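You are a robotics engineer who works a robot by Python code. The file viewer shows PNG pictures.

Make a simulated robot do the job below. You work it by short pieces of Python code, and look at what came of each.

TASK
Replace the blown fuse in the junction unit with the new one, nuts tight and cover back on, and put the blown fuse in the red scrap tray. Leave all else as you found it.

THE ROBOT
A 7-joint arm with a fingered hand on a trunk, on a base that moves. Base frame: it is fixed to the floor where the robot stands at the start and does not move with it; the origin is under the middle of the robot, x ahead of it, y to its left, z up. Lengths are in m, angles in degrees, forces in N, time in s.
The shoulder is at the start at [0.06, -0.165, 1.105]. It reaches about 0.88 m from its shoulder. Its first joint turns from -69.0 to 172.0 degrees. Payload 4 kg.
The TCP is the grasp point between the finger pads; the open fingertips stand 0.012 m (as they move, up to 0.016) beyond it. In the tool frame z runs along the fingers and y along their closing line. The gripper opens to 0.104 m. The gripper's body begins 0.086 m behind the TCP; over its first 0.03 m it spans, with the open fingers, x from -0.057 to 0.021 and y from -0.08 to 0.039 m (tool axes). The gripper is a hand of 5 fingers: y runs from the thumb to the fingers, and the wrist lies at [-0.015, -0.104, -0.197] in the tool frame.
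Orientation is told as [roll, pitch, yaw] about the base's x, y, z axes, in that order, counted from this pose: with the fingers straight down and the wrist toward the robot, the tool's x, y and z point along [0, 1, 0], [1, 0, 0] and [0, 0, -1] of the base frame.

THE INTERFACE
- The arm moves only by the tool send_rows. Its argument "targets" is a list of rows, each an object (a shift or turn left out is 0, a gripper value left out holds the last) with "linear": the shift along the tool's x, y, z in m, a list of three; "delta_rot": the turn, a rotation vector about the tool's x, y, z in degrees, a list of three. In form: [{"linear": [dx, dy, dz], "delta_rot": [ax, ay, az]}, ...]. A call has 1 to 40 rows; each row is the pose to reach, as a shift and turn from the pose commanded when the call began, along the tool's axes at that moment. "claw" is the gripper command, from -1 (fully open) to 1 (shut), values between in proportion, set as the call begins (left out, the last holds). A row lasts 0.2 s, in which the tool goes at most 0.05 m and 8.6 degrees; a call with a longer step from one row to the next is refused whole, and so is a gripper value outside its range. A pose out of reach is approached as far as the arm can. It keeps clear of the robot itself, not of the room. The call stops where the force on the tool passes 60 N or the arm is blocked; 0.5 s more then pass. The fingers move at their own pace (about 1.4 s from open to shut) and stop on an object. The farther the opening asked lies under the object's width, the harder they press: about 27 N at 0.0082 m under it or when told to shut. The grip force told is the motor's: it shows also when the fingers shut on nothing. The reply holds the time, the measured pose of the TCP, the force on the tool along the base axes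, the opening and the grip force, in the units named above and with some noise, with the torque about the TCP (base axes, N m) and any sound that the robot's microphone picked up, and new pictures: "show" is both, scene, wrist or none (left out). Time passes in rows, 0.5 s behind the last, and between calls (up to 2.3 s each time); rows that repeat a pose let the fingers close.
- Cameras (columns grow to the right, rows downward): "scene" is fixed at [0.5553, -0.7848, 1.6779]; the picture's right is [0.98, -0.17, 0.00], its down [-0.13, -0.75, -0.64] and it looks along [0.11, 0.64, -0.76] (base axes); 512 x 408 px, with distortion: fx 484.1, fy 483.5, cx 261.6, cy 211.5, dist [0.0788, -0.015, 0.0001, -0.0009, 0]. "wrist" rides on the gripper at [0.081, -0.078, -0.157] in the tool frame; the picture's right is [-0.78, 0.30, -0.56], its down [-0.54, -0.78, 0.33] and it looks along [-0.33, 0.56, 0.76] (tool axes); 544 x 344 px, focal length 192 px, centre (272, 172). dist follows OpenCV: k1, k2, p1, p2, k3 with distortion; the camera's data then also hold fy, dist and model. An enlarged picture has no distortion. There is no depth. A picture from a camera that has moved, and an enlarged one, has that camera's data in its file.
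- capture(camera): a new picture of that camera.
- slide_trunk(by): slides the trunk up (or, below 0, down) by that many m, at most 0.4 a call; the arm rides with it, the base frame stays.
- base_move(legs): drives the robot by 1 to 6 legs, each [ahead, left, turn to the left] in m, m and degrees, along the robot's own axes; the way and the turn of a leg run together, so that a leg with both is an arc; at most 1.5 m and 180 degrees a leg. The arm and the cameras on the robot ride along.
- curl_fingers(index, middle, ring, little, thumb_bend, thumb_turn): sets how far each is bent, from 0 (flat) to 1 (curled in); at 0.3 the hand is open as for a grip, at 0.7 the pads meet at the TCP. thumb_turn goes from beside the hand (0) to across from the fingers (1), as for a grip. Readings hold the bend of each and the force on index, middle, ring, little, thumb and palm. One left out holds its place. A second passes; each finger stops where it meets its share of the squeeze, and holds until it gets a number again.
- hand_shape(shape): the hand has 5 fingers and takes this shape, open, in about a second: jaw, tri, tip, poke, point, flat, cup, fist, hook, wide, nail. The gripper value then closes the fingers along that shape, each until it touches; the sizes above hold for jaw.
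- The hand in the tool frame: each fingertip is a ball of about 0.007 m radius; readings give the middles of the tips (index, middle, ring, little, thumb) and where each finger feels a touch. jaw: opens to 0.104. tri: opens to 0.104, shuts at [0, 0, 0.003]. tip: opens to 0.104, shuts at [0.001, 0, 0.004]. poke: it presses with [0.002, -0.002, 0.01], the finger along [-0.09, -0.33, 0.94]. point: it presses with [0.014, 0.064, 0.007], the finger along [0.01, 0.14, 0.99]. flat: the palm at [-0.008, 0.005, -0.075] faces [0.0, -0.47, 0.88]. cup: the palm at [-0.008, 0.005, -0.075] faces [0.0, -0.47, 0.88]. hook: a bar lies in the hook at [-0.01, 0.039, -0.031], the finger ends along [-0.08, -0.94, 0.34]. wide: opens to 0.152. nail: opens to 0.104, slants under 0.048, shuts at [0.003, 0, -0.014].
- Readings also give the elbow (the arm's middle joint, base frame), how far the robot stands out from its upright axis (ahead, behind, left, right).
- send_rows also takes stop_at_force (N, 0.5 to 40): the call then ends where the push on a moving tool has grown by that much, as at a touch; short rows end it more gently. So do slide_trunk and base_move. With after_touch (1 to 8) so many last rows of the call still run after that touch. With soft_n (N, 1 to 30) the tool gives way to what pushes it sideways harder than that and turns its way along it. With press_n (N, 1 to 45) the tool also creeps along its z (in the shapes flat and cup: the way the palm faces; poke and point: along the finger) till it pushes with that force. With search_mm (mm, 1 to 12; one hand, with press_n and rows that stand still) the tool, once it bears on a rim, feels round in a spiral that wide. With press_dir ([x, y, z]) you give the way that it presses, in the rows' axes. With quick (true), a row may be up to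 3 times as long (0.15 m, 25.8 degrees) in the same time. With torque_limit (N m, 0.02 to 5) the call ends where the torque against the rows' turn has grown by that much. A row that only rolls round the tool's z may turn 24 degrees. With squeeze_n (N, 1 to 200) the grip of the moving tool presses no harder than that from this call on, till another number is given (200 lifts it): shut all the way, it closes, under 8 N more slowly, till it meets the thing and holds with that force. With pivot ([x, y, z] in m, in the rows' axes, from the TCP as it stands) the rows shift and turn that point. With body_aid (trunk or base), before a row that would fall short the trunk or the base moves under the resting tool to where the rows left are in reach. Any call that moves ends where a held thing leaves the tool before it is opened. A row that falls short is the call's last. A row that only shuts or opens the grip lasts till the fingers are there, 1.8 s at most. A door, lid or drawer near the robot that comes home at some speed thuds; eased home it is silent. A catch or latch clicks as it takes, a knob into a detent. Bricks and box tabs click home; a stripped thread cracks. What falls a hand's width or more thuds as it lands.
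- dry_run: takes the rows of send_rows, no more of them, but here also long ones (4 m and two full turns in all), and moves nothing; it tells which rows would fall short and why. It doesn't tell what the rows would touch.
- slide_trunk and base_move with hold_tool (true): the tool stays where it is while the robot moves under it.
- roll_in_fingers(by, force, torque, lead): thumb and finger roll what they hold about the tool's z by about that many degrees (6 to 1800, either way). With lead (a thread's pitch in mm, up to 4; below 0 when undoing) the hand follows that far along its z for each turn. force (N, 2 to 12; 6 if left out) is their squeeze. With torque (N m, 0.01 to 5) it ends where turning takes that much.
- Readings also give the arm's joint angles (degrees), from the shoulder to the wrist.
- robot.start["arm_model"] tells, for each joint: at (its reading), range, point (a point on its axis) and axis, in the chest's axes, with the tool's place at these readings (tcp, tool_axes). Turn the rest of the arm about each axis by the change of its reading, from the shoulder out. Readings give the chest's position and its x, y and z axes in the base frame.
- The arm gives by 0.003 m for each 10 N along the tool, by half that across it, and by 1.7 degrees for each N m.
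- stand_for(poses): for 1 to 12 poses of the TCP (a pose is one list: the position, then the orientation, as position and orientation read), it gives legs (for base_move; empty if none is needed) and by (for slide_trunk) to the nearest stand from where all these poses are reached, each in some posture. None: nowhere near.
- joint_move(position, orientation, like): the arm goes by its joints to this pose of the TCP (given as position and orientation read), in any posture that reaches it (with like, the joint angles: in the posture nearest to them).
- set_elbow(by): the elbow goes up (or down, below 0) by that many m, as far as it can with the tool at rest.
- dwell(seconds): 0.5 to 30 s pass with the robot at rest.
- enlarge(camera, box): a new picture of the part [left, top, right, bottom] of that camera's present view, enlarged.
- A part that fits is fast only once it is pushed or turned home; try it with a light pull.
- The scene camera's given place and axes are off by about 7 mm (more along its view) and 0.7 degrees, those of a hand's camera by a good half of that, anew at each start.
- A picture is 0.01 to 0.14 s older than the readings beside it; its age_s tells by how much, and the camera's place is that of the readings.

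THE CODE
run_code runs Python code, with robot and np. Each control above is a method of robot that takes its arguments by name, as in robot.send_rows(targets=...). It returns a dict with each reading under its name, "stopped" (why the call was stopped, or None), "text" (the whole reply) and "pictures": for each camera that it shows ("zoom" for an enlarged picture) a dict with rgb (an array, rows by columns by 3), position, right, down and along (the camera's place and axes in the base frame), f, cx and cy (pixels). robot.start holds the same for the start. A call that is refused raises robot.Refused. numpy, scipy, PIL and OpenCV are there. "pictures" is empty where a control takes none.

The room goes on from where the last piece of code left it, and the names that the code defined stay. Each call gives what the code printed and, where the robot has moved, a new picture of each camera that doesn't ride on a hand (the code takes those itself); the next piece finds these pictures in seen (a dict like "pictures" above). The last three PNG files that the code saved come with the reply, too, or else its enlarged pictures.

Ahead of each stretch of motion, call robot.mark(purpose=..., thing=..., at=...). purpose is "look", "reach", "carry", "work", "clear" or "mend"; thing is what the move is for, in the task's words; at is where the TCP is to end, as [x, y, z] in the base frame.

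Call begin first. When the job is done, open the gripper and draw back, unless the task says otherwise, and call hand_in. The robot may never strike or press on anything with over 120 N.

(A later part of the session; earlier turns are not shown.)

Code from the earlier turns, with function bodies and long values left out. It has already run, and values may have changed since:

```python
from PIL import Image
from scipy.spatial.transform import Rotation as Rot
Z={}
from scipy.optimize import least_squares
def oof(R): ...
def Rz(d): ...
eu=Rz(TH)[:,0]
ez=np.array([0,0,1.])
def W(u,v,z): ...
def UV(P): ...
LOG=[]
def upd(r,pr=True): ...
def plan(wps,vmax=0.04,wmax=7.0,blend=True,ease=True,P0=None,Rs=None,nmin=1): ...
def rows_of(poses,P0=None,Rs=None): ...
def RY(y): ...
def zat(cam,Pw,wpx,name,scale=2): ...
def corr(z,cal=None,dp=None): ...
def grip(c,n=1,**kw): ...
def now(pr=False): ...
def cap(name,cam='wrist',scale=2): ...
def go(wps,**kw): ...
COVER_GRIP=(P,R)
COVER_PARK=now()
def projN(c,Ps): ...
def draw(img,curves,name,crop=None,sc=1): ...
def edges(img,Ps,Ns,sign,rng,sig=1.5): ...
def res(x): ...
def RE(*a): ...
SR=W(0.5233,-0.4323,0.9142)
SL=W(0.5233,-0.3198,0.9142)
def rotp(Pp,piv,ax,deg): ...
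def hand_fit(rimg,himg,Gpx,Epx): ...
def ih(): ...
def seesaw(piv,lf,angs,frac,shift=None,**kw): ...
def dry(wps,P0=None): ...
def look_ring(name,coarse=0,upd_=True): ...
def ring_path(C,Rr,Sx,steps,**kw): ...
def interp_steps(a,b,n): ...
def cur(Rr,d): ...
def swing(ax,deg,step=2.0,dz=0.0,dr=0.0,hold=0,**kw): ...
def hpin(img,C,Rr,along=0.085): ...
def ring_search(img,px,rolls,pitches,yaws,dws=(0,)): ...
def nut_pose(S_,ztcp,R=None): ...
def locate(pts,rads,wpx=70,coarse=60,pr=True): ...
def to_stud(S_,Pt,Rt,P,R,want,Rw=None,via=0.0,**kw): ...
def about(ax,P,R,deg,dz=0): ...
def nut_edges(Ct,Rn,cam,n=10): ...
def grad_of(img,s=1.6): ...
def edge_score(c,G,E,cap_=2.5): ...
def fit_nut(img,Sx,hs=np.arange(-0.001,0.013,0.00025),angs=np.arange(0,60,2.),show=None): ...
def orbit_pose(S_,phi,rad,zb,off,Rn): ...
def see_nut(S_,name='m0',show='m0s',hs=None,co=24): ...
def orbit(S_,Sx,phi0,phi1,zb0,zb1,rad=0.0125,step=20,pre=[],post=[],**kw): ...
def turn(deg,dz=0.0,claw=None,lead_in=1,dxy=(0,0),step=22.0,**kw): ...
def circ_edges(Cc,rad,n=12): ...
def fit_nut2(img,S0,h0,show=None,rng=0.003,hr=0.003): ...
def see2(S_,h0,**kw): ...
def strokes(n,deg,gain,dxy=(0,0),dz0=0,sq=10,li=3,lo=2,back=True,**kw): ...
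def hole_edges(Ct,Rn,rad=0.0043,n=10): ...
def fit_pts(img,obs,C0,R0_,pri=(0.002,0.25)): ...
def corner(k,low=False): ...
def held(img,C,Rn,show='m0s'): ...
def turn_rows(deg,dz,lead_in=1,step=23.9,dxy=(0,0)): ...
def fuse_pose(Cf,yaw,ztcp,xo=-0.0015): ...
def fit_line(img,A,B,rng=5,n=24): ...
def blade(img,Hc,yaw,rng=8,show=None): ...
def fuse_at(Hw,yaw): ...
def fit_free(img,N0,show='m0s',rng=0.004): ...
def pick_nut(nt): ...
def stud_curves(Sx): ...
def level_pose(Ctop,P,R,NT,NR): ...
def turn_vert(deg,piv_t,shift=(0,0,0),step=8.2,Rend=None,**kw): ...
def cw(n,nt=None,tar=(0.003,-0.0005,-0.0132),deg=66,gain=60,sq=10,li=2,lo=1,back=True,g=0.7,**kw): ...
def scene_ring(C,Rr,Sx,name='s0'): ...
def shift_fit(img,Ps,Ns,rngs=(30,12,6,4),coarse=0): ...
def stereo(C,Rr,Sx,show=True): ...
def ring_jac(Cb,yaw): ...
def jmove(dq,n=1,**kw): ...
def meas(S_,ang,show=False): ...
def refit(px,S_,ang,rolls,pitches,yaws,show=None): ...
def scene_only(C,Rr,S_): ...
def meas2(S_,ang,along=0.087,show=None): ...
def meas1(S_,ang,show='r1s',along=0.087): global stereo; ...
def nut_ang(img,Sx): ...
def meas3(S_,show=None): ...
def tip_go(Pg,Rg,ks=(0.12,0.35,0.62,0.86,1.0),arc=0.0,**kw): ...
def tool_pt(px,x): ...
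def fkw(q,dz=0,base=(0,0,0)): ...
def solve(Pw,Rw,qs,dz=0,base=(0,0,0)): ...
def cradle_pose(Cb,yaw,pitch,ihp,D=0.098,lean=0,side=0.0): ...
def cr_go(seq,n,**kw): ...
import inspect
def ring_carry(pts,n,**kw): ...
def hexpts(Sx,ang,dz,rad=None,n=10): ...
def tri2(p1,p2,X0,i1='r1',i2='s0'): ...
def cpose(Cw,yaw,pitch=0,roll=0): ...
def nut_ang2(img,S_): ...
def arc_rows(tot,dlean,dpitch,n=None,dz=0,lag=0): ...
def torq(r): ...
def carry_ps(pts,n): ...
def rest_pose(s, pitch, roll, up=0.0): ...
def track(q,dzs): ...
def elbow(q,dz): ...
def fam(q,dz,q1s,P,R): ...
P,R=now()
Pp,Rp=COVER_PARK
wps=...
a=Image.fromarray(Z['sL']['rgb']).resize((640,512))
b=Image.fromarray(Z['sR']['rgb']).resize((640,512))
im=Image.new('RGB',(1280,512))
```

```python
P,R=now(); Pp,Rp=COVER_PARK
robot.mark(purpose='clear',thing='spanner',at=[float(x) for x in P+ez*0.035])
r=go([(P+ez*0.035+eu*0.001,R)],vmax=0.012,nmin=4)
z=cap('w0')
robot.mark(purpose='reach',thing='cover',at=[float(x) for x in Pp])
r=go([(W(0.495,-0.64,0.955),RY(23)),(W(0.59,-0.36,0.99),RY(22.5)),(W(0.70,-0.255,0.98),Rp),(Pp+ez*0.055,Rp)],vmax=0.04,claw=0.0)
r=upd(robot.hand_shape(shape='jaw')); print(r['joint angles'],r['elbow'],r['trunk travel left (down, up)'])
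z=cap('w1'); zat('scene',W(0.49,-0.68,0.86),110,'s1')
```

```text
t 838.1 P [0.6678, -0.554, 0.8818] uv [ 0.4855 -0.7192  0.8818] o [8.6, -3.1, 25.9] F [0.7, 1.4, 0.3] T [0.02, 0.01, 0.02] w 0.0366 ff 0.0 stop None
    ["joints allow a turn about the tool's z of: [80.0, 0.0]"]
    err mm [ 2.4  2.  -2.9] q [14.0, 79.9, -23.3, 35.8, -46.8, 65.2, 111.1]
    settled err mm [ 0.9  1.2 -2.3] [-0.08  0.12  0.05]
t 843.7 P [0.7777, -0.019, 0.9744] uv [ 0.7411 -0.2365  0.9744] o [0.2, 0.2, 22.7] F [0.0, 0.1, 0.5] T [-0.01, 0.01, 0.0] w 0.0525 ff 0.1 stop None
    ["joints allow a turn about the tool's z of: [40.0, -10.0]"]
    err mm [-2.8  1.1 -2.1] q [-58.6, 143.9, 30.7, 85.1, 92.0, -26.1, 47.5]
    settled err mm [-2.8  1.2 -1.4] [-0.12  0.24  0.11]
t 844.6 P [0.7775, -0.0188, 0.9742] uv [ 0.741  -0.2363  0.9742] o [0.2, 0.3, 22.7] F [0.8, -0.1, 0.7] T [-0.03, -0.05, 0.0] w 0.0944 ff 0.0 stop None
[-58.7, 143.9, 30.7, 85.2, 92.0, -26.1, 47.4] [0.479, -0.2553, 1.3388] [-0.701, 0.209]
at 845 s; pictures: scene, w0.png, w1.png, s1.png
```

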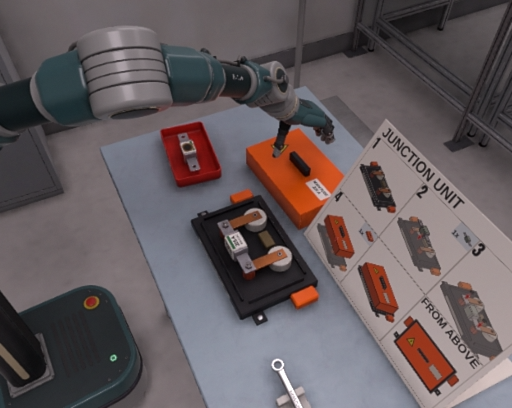

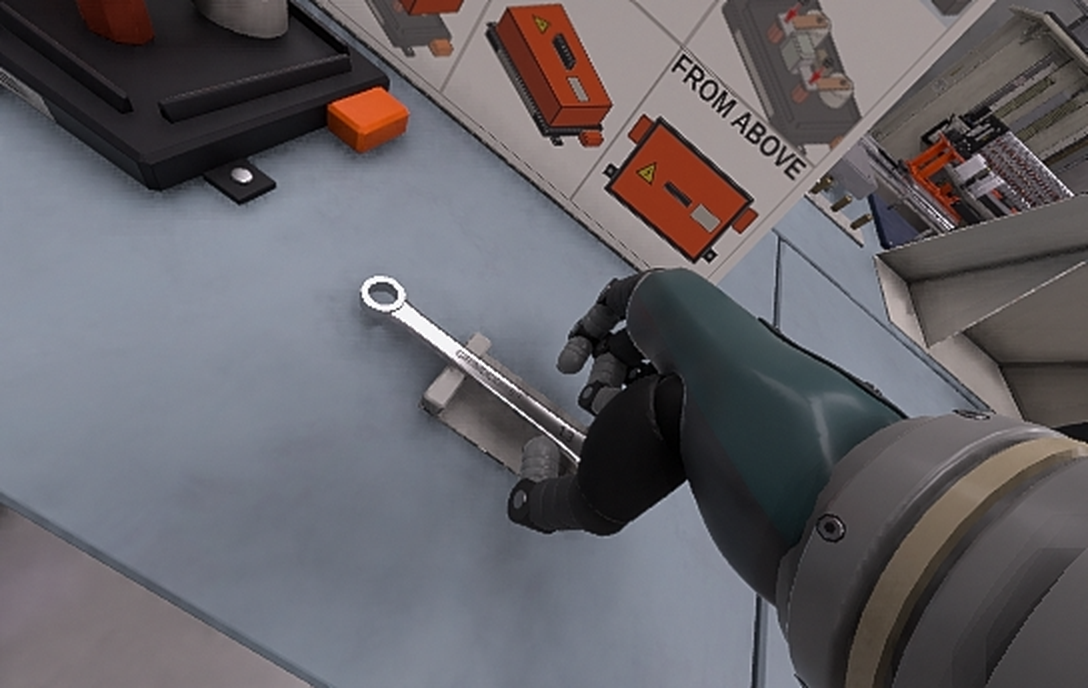

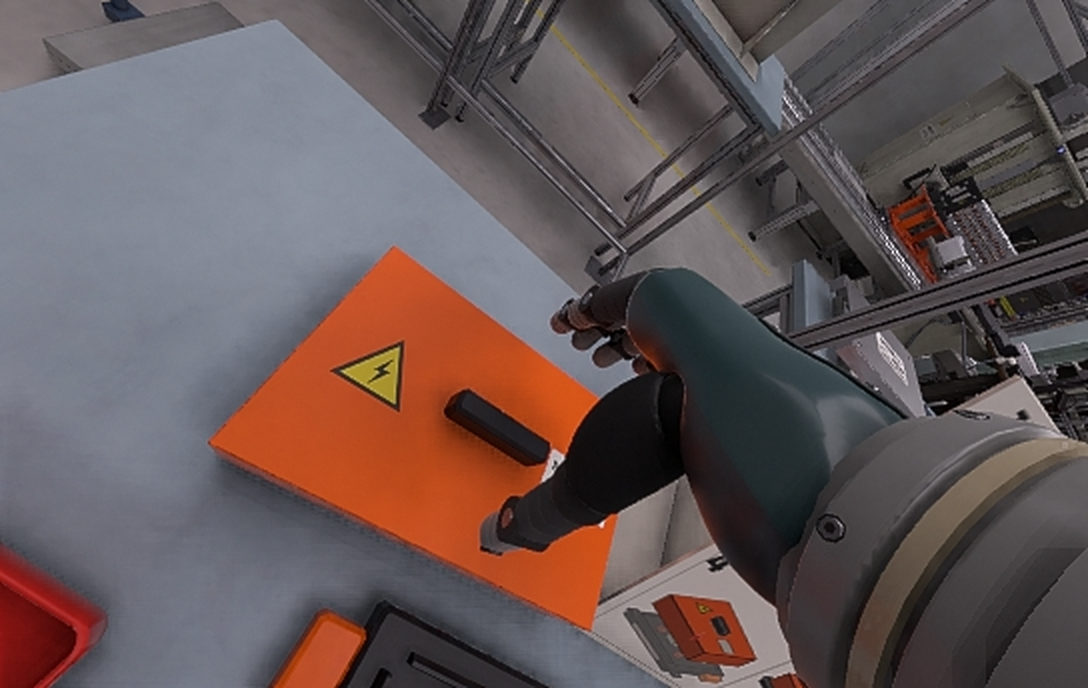

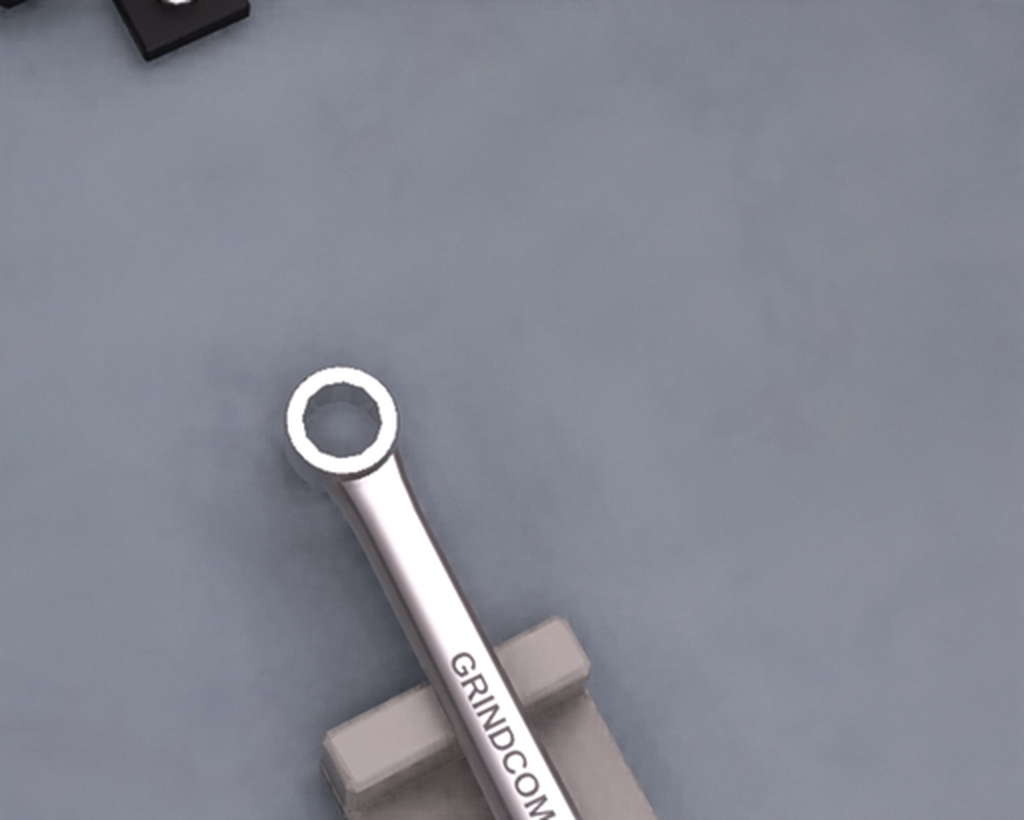

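```python
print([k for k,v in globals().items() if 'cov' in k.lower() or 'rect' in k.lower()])
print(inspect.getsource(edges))
P,R=now()
Pg=COVER_GRIP[0]
wps=[(Pp,Rp),(Pp+ez*0.06,Rp),(W(0.615,-0.238,1.022),Rp),(W(0.559,-0.374,1.012),Rp),(W(0.559,-0.374,0.94),Rp)]
ps=plan(wps,0.06,25,False,False); print(len(ps),robot.dry_run(targets=rows_of(ps))['text'])
def rect_pts(Cc,Rc,hu=0.075,hv=0.12,n=14,dz=0.0,sides=(0,1,2,3),frac=0.92):
    t=np.linspace(-frac,frac,n); L=[];N=[]
    for s_ in sides:
        if s_==0: L+=[[-hu,x*hv,dz] for x in t]; N+=[[-1,0,0]]*n
        if s_==1: L+=[[hu,x*hv,dz] for x in t]; N+=[[1,0,0]]*n
        if s_==2: L+=[[x*hu,-hv,dz] for x in t]; N+=[[0,-1,0]]*n
        if s_==3: L+=[[x*hu,hv,dz] for x in t]; N+=[[0,1,0]]*n
    return Cc+np.array(L)@Rc.T,np.array(N,float)@Rc.T
Cc=W(0.741,-0.240,0.903); Rc=Rz(16.0)
Z['w1']=Z.get('w1') if 'w1' in Z else z
draw('w1',[(rect_pts(Cc,Rc,frac=1)[0],'cyan')],'w1s'); draw('sC',[(rect_pts(Cc,Rc,frac=1)[0],'cyan')],'sCs')
```

```text
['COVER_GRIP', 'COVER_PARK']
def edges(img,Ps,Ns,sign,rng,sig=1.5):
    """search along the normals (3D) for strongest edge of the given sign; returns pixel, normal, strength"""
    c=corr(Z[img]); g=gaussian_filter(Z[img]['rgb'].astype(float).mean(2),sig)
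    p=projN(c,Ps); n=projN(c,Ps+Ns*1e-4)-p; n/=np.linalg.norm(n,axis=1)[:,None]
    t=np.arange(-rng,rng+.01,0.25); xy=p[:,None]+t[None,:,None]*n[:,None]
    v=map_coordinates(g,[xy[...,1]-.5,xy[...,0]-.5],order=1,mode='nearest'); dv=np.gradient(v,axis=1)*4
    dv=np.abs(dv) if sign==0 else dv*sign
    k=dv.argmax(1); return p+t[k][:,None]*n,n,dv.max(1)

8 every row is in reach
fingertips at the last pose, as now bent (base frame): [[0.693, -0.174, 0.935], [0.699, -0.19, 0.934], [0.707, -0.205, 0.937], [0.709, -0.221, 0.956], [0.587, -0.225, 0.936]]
at 845 s; pictures: scene, w1s.png, sCs.png
```

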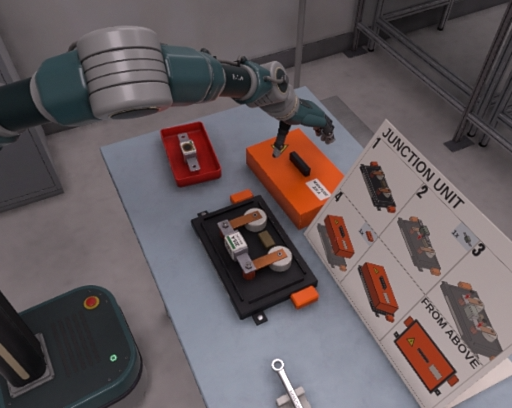

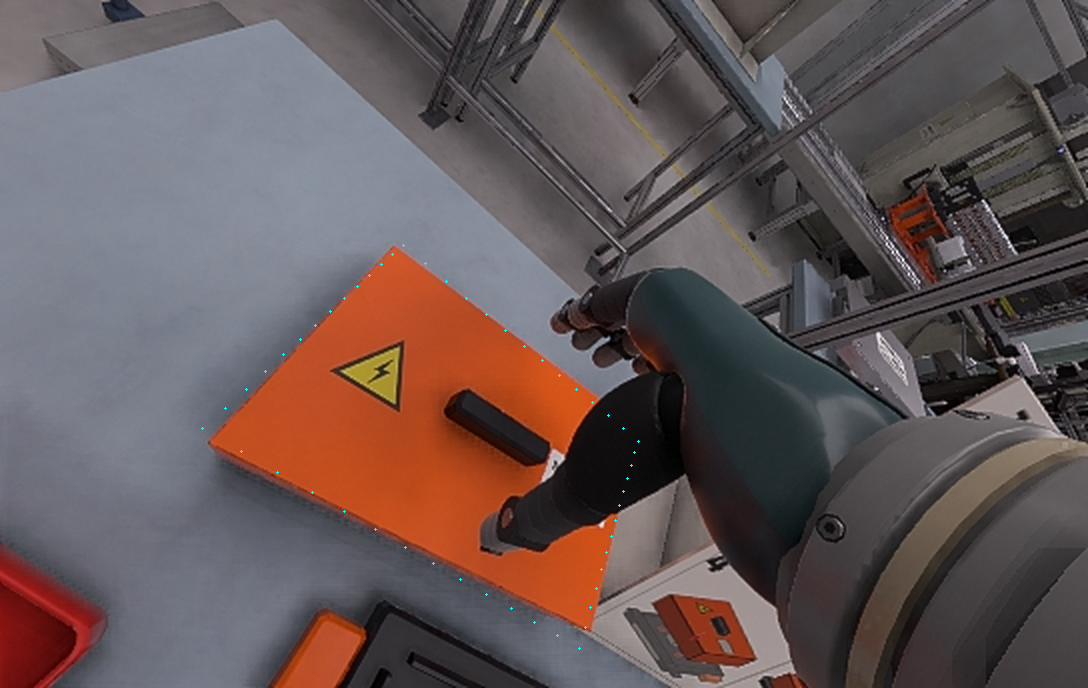

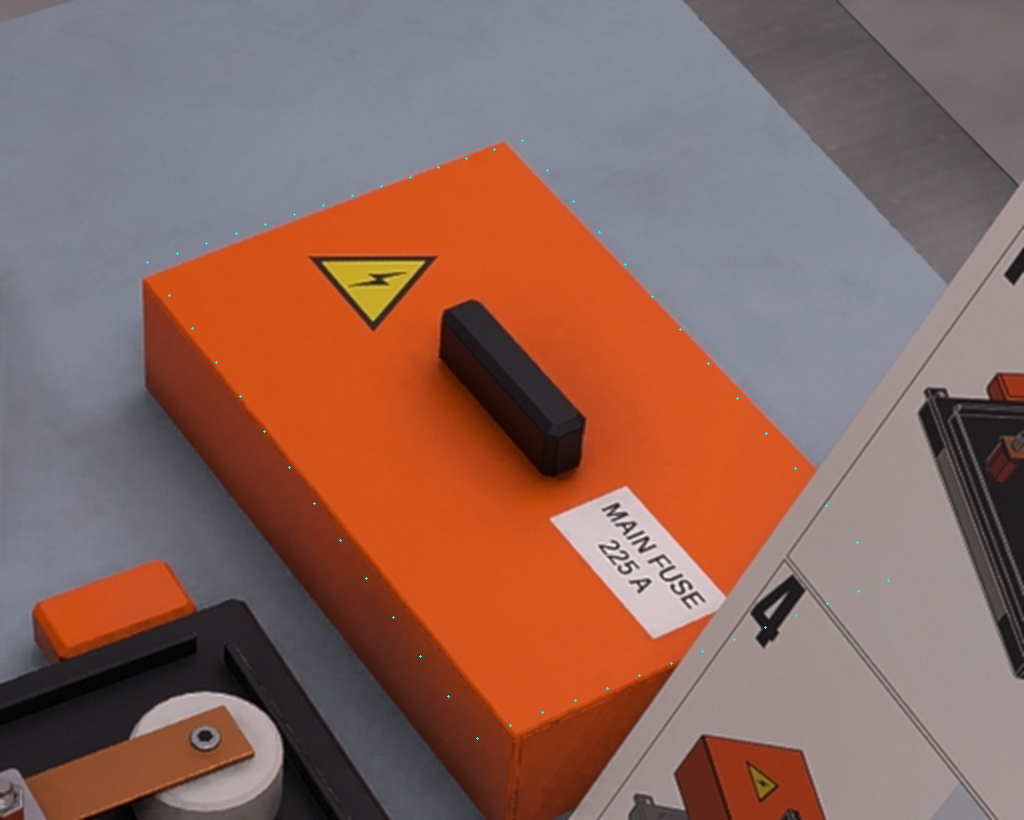

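```python
def fit_rect(obs,C0,yaw0,size=(0.075,0.12),free=('xy','yaw')):
    def mk(x):
        Cc=C0+np.r_[x[0],x[1],x[2] if 'z' in free else 0]; Rc=RE(x[6] if 'tilt' in free else 0,x[7] if 'tilt' in free else 0,yaw0+x[3]); h=np.array(size)+(x[4:6] if 'size' in free else 0); return Cc,Rc,h
    def res(x):
        Cc,Rc,h=mk(x); return np.r_[np.concatenate([projN(corr(Z[im]),(Cc+Rc@[sg[0]*h[0],sg[1]*h[1],sg[2] if len(sg)>2 else 0])[None])[0]-px for im,sg,px in obs]),1e-3*x]
    s=least_squares(res,np.zeros(8),x_scale=[1e-3]*3+[1]+[1e-3]*2+[1,1]); Cc,Rc,h=mk(s.x)
    print('centre',UV(Cc),'rpy',Rot.from_matrix(Rc).as_euler('xyz',degrees=True).round(2),'half',h.round(4),'res',s.fun[:-8].round(1)); return Cc,Rc,h
ow=[('w1',(1,1),(394,246)),('w1',(-1,1),(208,443)),('w1',(-1,-1),(591,628))]
os_=[('sC',(1,1),(504,142)),('sC',(-1,1),(144,279)),('sC',(-1,-1),(516,737))]
fit_rect(ow,Cc,19); fit_rect(os_,Cc,19); fit_rect(ow+os_,Cc,19,free=('z','size'))
zat('scene',W(0.556,-0.385,0.875),195,'sU')
U0=W(0.5557,-0.377,0.873); RU=Rz(16.3)
draw('sU',[(rect_pts(U0,RU,0.083,0.128,frac=1)[0],'cyan'),(rect_pts(U0,RU,0.075,0.12,frac=1)[0],'red'),(rect_pts(U0,RU,0.071,0.116,dz=0.007,frac=1)[0],'yellow')],'sUs')
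```

```text
centre [ 0.7453 -0.2406  0.903 ] rpy [ 0.    0.   19.98] half [0.075 0.12 ] res [ 0.  -1.9  0.1  0.3  0.8  0.8]
centre [ 0.7436 -0.2412  0.903 ] rpy [ 0.    0.   19.71] half [0.075 0.12 ] res [ 1.4 -3.  -2.  -0.8  0.6  2.5]
centre [ 0.7441 -0.2403  0.9019] rpy [ 0.    0.   19.72] half [0.0743 0.1194] res [-0.8  0.7  0.2  0.5 -2.2  1.6  0.2 -1.   0.6 -0.1  1.  -0.1]
at 845 s; pictures: sU.png, sUs.png
```

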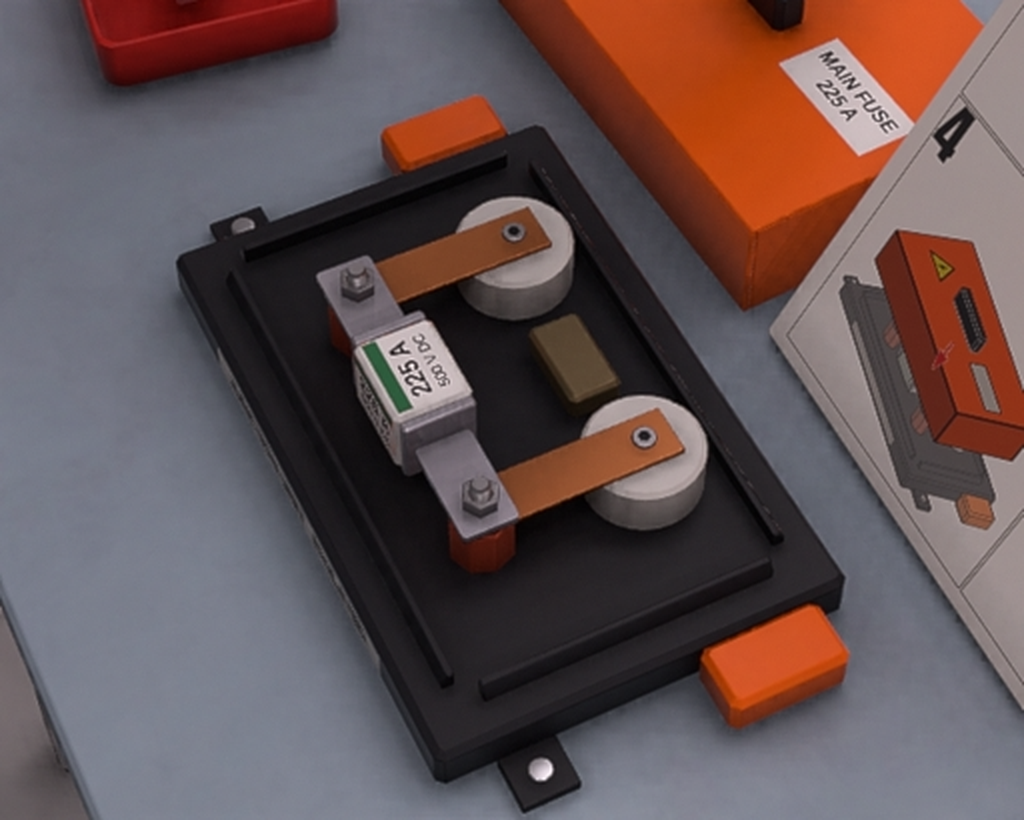

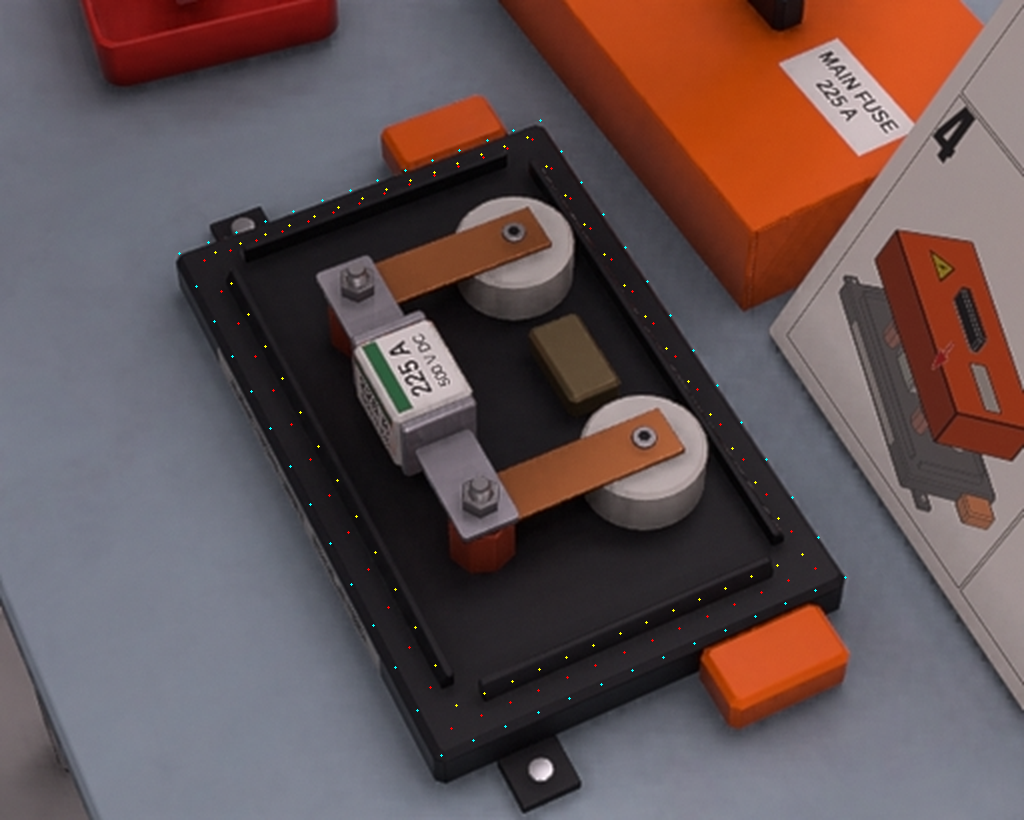

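```python
Rg=RY(23.0); Pgr=W(0.7447,-0.237,0.9205)
robot.mark(purpose='reach',thing='cover',at=[float(x) for x in Pgr])
r=go([(Pgr,Rg)],vmax=0.014,claw=0.1,squeeze_n=200,nmin=6)
P,R=now()
if np.linalg.norm(P-Pgr)<0.005:
    r=grip(1.0); print(r['finger forces'],r['fingertips'])
    robot.mark(purpose='carry',thing='cover onto the junction unit',at=[float(x) for x in W(0.557,-0.373,0.944)])
    P,R=now(); r=go([(P+ez*0.045-eu*0.002,R)],vmax=0.015,nmin=4); print(r['finger forces'])
z=cap('w1'); Z['w1']=z; zat('scene',W(0.741,-0.24,0.94),150,'sC')
```

```text
t 846.6 P [0.7798, -0.0154, 0.9179] uv [ 0.7441 -0.2336  0.9179] o [0.0, -0.1, 23.3] F [1.0, -0.4, 0.1] T [0.01, -0.02, 0.0] w 0.0462 ff 0.1 stop None
    ["joints allow a turn about the tool's z of: [10.0, 0.0]"]
    err mm [-1.5  3.1 -2.6] q [-65.7, 145.1, 30.5, 82.6, 83.0, -21.4, 55.1]
    settled err mm [-1.7  0.4 -2.5] [-0.09 -0.09  0.01]
t 848.5 P [0.7796, -0.0153, 0.918] uv [ 0.744  -0.2335  0.918 ] o [0.0, 0.0, 23.3] F [-1.3, 0.1, -0.3] T [-0.03, -0.04, 0.09] w 0.013 ff 26.8 stop None
    ['mean force: [0.26, 0.03, 0.25]', 'touch: [[0.0061, 0.0075, 0.0027], [-0.0108, 0.0052, 0.0033], [-0.027, 0.0043, 0.0002], -, [0.0002, -0.0094, 0.0028]]', "joints allow a turn about the tool's z of: [10.0, 0.0]"]
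[4.4, 3.4, 2.3, 0.0, 10.5, 0.1] [[0.006, 0.0121, 0.0037], [-0.0111, 0.0114, 0.0048], [-0.0281, 0.0106, 0.0008], [-0.0427, 0.0083, -0.0122], [0.0002, -0.0153, 0.003]]
t 850.0 P [0.7792, -0.0179, 0.964] uv [ 0.7429 -0.2359  0.964 ] o [0.0, -0.1, 23.3] F [0.1, -0.9, -3.2] T [0.01, -0.01, 0.04] w 0.0068 ff 27.2 stop None
    ['touch: [[0.0124, 0.0055, 0.0029], [-0.011, 0.0043, 0.0037], [-0.0286, 0.0051, 0.0008], -, [0.0021, -0.0103, 0.0032]]', "joints allow a turn about the tool's z of: [30.0, 0.0]"]
    err mm [1.8 0.7 0.9] q [-60.4, 143.3, 32.0, 84.8, 89.4, -25.8, 48.2]
    settled err mm [ 1.4 -0.5  0.6] [0.07 0.04 0.  ]
[15.5, 7.3, 4.6, 0.0, 27.3, 0.0]
at 850 s; pictures: scene, w1.png, sC.png
```

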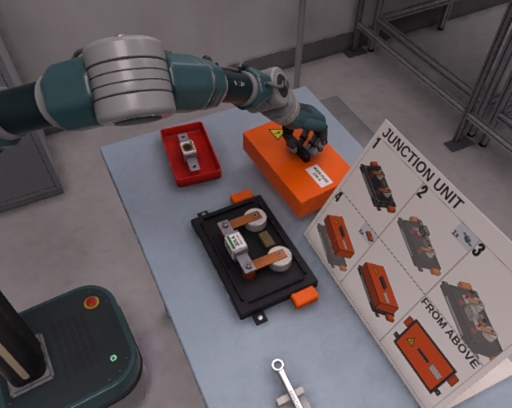

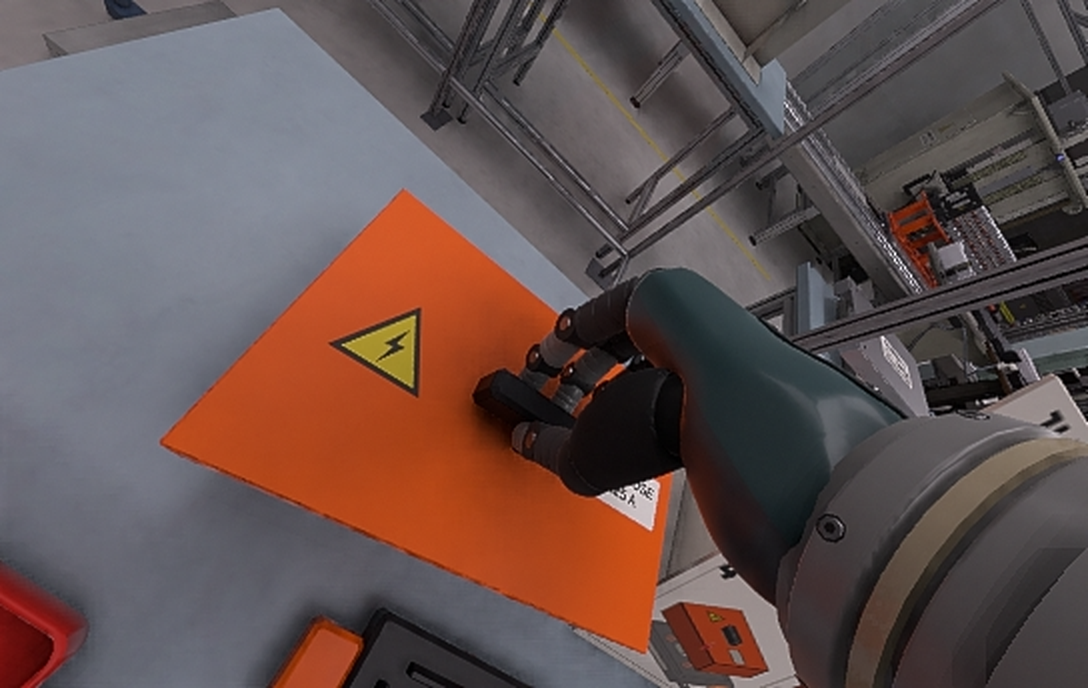

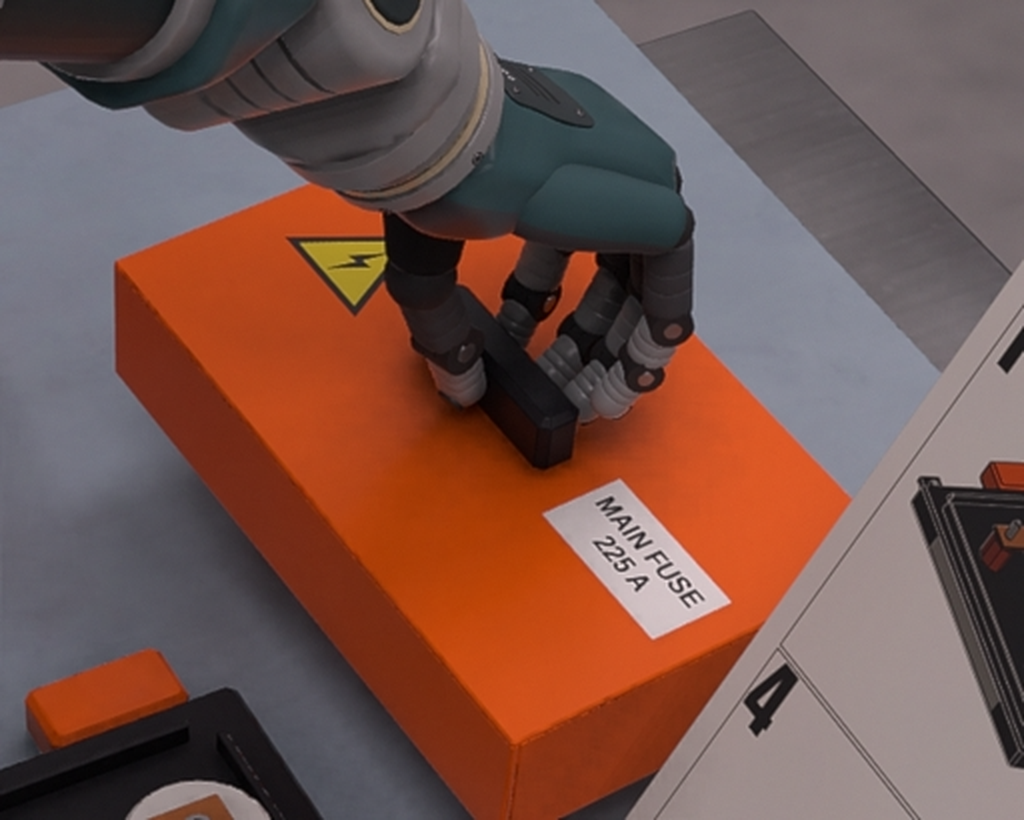

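```python
ow=[('w1',(1,1),(403,189)),('w1',(-1,1),(160,443)),('w1',(-1,-1),(645,654))]
os_=[('sC',(-1,1),(115,263)),('sC',(-1,-1),(516,746)),('sC',(-1,1,-0.0515),(116,373))]
C0=W(0.742,-0.24,0.947); HS=(0.0743,0.1194)
fit_rect(ow,C0,19,HS,free=('z',)); Cc,Rc,h=fit_rect(ow+os_,C0,19,HS,free=('z','tilt'))
CV=dict(c=z['R'].T@(Cc-z['P']),R=z['R'].T@Rc); print(CV['c'])
def cv_pose(Cw,yaw=16.3):
    R=Rz(yaw)@CV['R'].T; return Cw-R@CV['c'],R
UT=W(0.5557,-0.377,0.925)
wps=[cv_pose(W(0.725,-0.238,0.99),19),cv_pose(W(0.605,-0.245,1.0),17),cv_pose(UT+ez*0.07),cv_pose(UT+ez*0.025)]
now(); ps=plan(wps,0.035,7); print(len(ps),robot.dry_run(targets=rows_of(ps))['text'].split('\n')[0]); print(UV(wps[-1][0]),oof(wps[-1][1]))
# clearance of the cover's far right corner from the card
for Pk,Rk in ps:
    Ck=Pk+Rk@CV['c']; Rck=Rk@CV['R']; a=UV(Ck+Rck@[0.075,-0.12,-0.052]); print(UV(Ck).round(3),a.round(3),'card gap u %.3f v %.3f'%(0.675+0.58*(a[2]-0.85)-a[0],a[1]+0.381))
```

```text
centre [ 0.7402 -0.2361  0.9448] rpy [ 0.    0.   21.88] half [0.0743 0.1194] res [-4.7  6.4 -0.3 -4.2  5.   0.6]
centre [ 0.7395 -0.2383  0.9466] rpy [ 3.14 -0.49 21.74] half [0.0743 0.1194] res [ 3.2 -0.3  0.2 -2.8 -0.8  1.3 -2.5  1.6  2.1 -0.3 -2.6  0.3]
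[-0.001  -0.0028  0.0171]
12 every row is in reach
[ 0.5586 -0.3749  0.967 ] [-3.173   0.5416 17.5827]
[ 0.735 -0.238  0.962] [ 0.819 -0.35   0.906] card gap u -0.112 v 0.031
[ 0.718 -0.238  0.988] [ 0.799 -0.355  0.935] card gap u -0.075 v 0.026
[ 0.688 -0.24   0.993] [ 0.767 -0.357  0.941] card gap u -0.039 v 0.024
[ 0.657 -0.242  0.996] [ 0.735 -0.36   0.944] card gap u -0.005 v 0.021
[ 0.626 -0.249  0.998] [ 0.703 -0.367  0.946] card gap u 0.027 v 0.014
[ 0.601 -0.267  0.999] [ 0.678 -0.386  0.947] card gap u 0.053 v -0.005
[ 0.586 -0.295  0.998] [ 0.662 -0.414  0.946] card gap u 0.068 v -0.033
[ 0.575 -0.324  0.997] [ 0.651 -0.444  0.945] card gap u 0.079 v -0.063
[ 0.564 -0.353  0.996] [ 0.64  -0.473  0.944] card gap u 0.090 v -0.092
[ 0.556 -0.376  0.981] [ 0.631 -0.496  0.929] card gap u 0.090 v -0.115
[ 0.556 -0.377  0.959] [ 0.631 -0.497  0.907] card gap u 0.078 v -0.116
[ 0.556 -0.377  0.95 ] [ 0.631 -0.497  0.898] card gap u 0.072 v -0.116
at 850 s; pictures: scene
```

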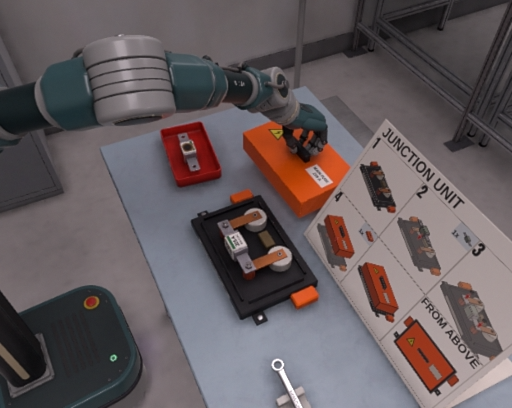

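```python
r=go(wps,vmax=0.03); print(r['finger forces'],r['fingertips'])
z=cap('w1'); Z['w1']=z; zat('scene',W(0.556,-0.385,0.91),205,'sU')
P,R=now(); Ck=P+R@CV['c']; Rck=R@CV['R']; print(UV(Ck),Rot.from_matrix(Rck).as_euler('xyz',degrees=True))
```

```text
t 853.0 P [0.6408, -0.2033, 0.966] uv [ 0.558 -0.375  0.966] o [-3.3, 0.6, 18.1] F [-0.7, 0.3, -2.5] T [0.04, 0.0, -0.02] w 0.0077 ff 26.8 stop None
    ['touch: [[0.0067, 0.0079, 0.0044], [-0.0101, 0.0063, 0.004], [-0.0274, 0.0032, 0.0007], -, [0.0003, -0.0086, 0.0026]]', "joints allow a turn about the tool's z of: [150.0, -190.0]"]
    err mm [-0.6 -0.2 -1. ] q [-20.0, 101.7, 5.4, 118.3, 62.5, -45.1, 47.7]
    settled err mm [-0.6 -0.9  0. ] [-0.06 -0.01  0.26]
[12.6, 8.7, 3.6, 0.1, 24.7, 0.0] [[0.006, 0.0122, 0.0034], [-0.0106, 0.0102, 0.0042], [-0.0289, 0.0078, 0.0001], [-0.0418, 0.0093, -0.0125], [-0.0005, -0.014, 0.0027]]
[ 0.5549 -0.3777  0.95  ] [-0.0626  0.0086 16.5557]
at 853 s; pictures: scene, w1.png, sU.png
```

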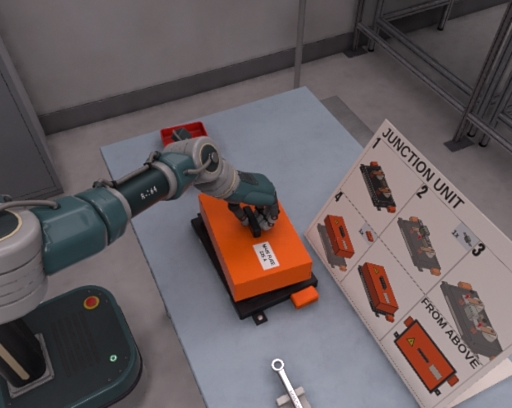

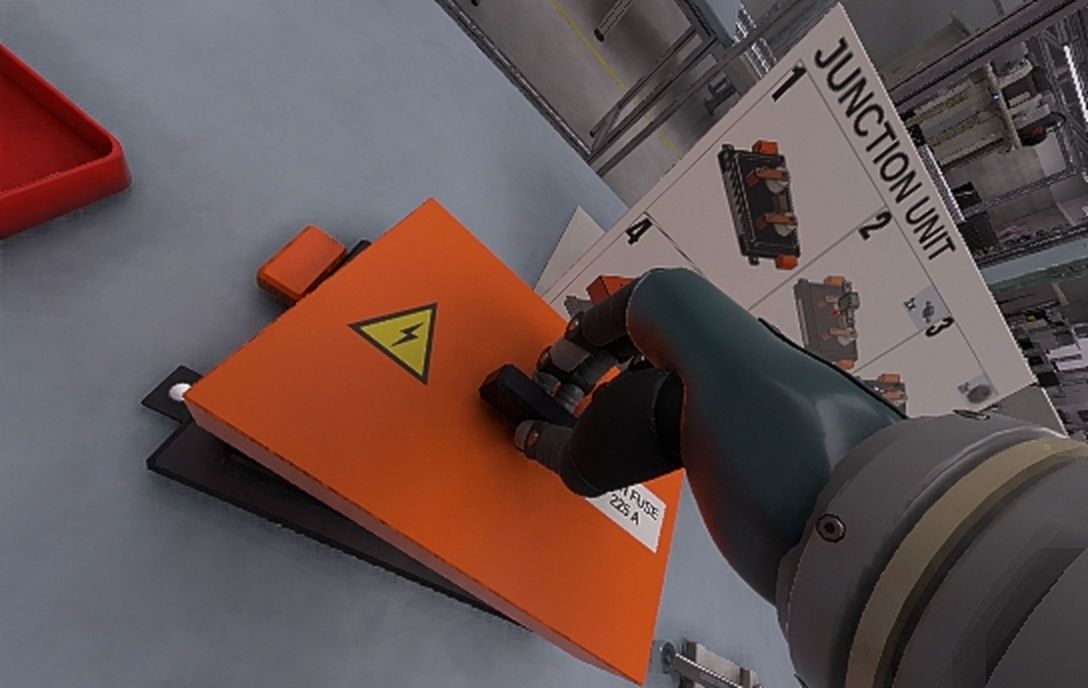

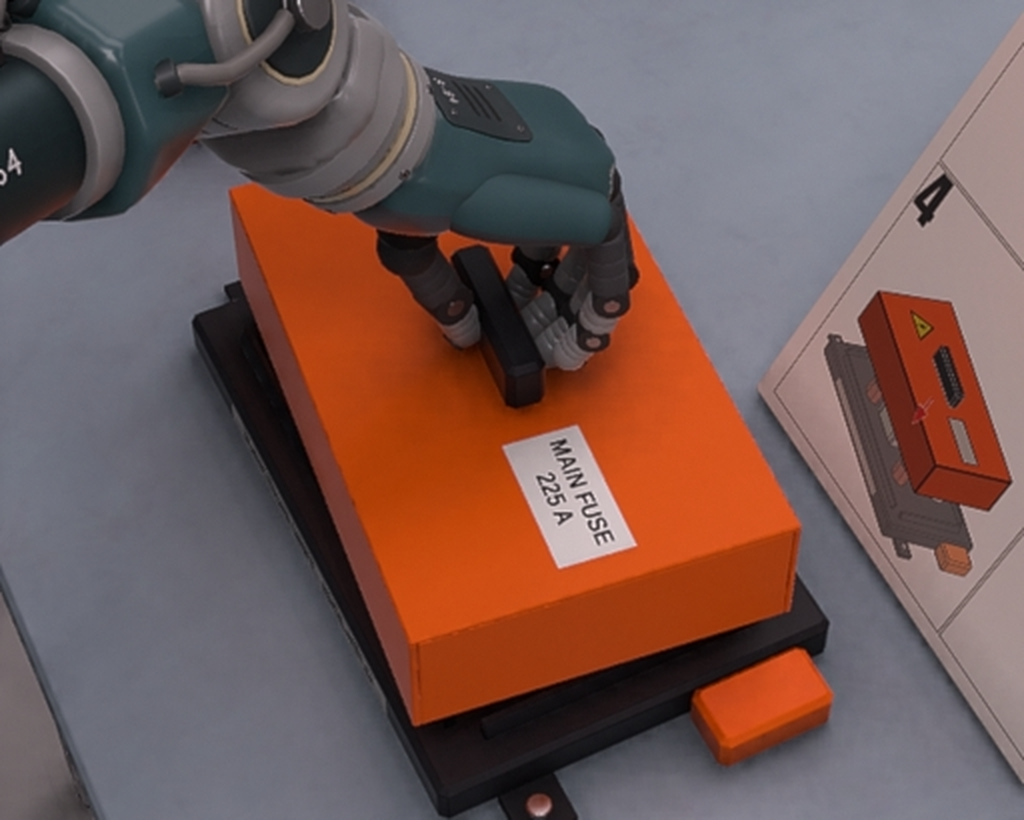

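```python
ow=[('w1',(1,1),(432,198)),('w1',(-1,1),(181,398)),('w1',(-1,-1),(642,686))]
os_=[('sU',(-1,1),(229,191)),('sU',(-1,-1),(411,644)),('sU',(1,-1),(802,526)),('sU',(-1,-1,-0.0515),(413,726)),('sU',(1,-1,-0.0515),(791,610))]
fit_rect(os_,Ck,10,HS,free=('z','tilt')); Cc,Rc,h=fit_rect(ow+os_,Ck,10,HS,free=('z','tilt'))
CV=dict(c=z['R'].T@(Cc-z['P']),R=z['R'].T@Rc); print(CV['c'])
# the unit's base in the same pictures
ob=[('sU',(-1,1),(191,316)),('sU',(1,-1),(831,622)),('sU',(-1,-1),(443,797))]
fit_rect(ob,U0,16.3,(0.083,0.128),free=('size',))
draw('w1',[(rect_pts(U0,RU,0.083,0.128,frac=1)[0],'cyan'),(rect_pts(Cc,Rc,*HS,frac=1)[0],'lime')],'w1s')
```

```text
centre [ 0.5548 -0.3819  0.9531] rpy [-3.36  1.35 10.12] half [0.0743 0.1194] res [-0.3 -0.4 -1.1 -0.7 -0.2  0.1  2.   0.3 -0.3  0.6]
centre [ 0.5554 -0.3799  0.9504] rpy [-2.96  1.06 10.21] half [0.0743 0.1194] res [-0.9 -0.   1.2 -1.   1.5 -0.5 -0.4 -0.1 -0.9  0.6 -2.   0.3  2.5  0.2 -1.7 -0.5]
[-0.0033 -0.0023  0.0168]
centre [ 0.5548 -0.3778  0.873 ] rpy [ 0.    0.   16.56] half [0.0838 0.1283] res [-0.5  0.3  0.3  0.8  0.1 -0.9]
at 853 s; pictures: w1s.png
```

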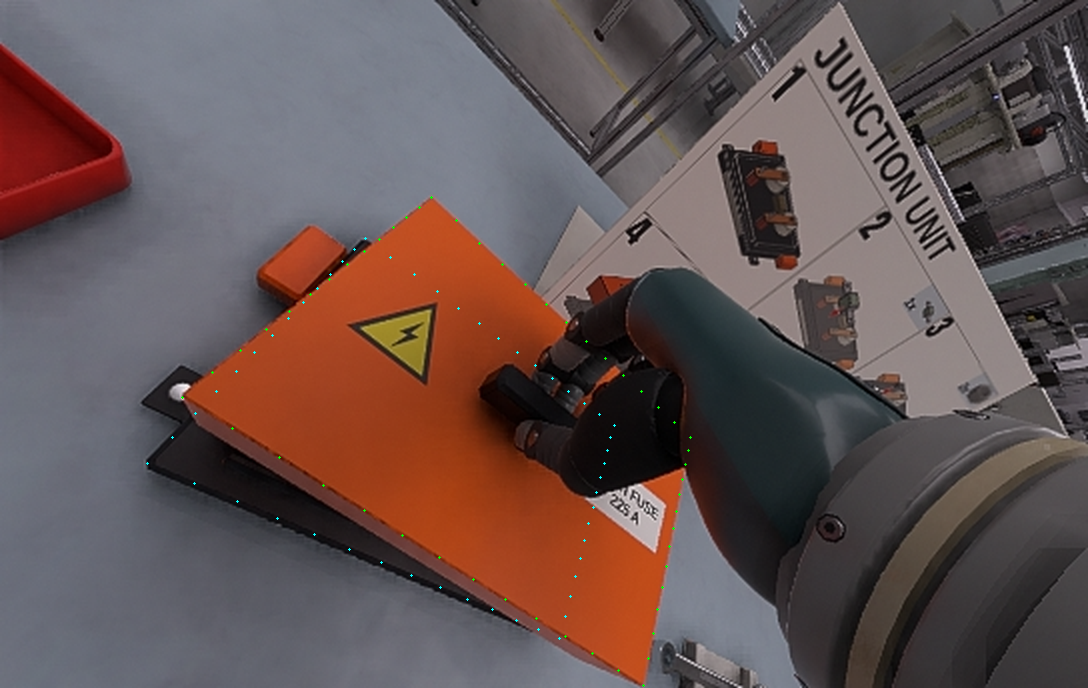

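```python
UT=W(0.5553,-0.3773,0.925)
r=go([cv_pose(UT+ez*0.014,16.4)],nmin=5); print(r['finger forces'],r['fingertips'])
z=cap('w1'); Z['w1']=z; zat('scene',W(0.556,-0.385,0.905),205,'sU')
P,R=now(); Ck=P+R@CV['c']; Rck=R@CV['R']; print(UV(Ck),Rot.from_matrix(Rck).as_euler('xyz',degrees=True))
```

```text
t 854.4 P [0.6414, -0.204, 0.9558] uv [ 0.5584 -0.3758  0.9558] o [-0.6, -1.1, 23.8] F [-0.5, -0.1, -2.3] T [0.03, -0.01, 0.03] w 0.0077 ff 26.9 stop None
    ['touch: [[0.0068, 0.0078, 0.0037], [-0.0104, 0.0066, 0.0039], [-0.0267, 0.0036, 0.0005], -, [-0.0002, -0.0087, 0.0032]]', "joints allow a turn about the tool's z of: [160.0, -180.0]"]
    err mm [ 2.1 -1.7 -0. ] q [-12.6, 96.8, -1.9, 116.6, 66.4, -40.7, 36.2]
    settled err mm [ 1.  -0.6  0.1] [ 0.06 -0.33 -0.41]
[12.5, 8.5, 3.6, 0.0, 24.7, 0.1] [[0.006, 0.0122, 0.0034], [-0.0106, 0.0102, 0.0042], [-0.0289, 0.0078, 0.0001], [-0.0418, 0.0093, -0.0125], [-0.0005, -0.014, 0.0027]]
[ 0.5561 -0.3781  0.9391] [-0.0323 -0.3293 15.99  ]
at 854 s; pictures: scene, w1.png, sU.png
```

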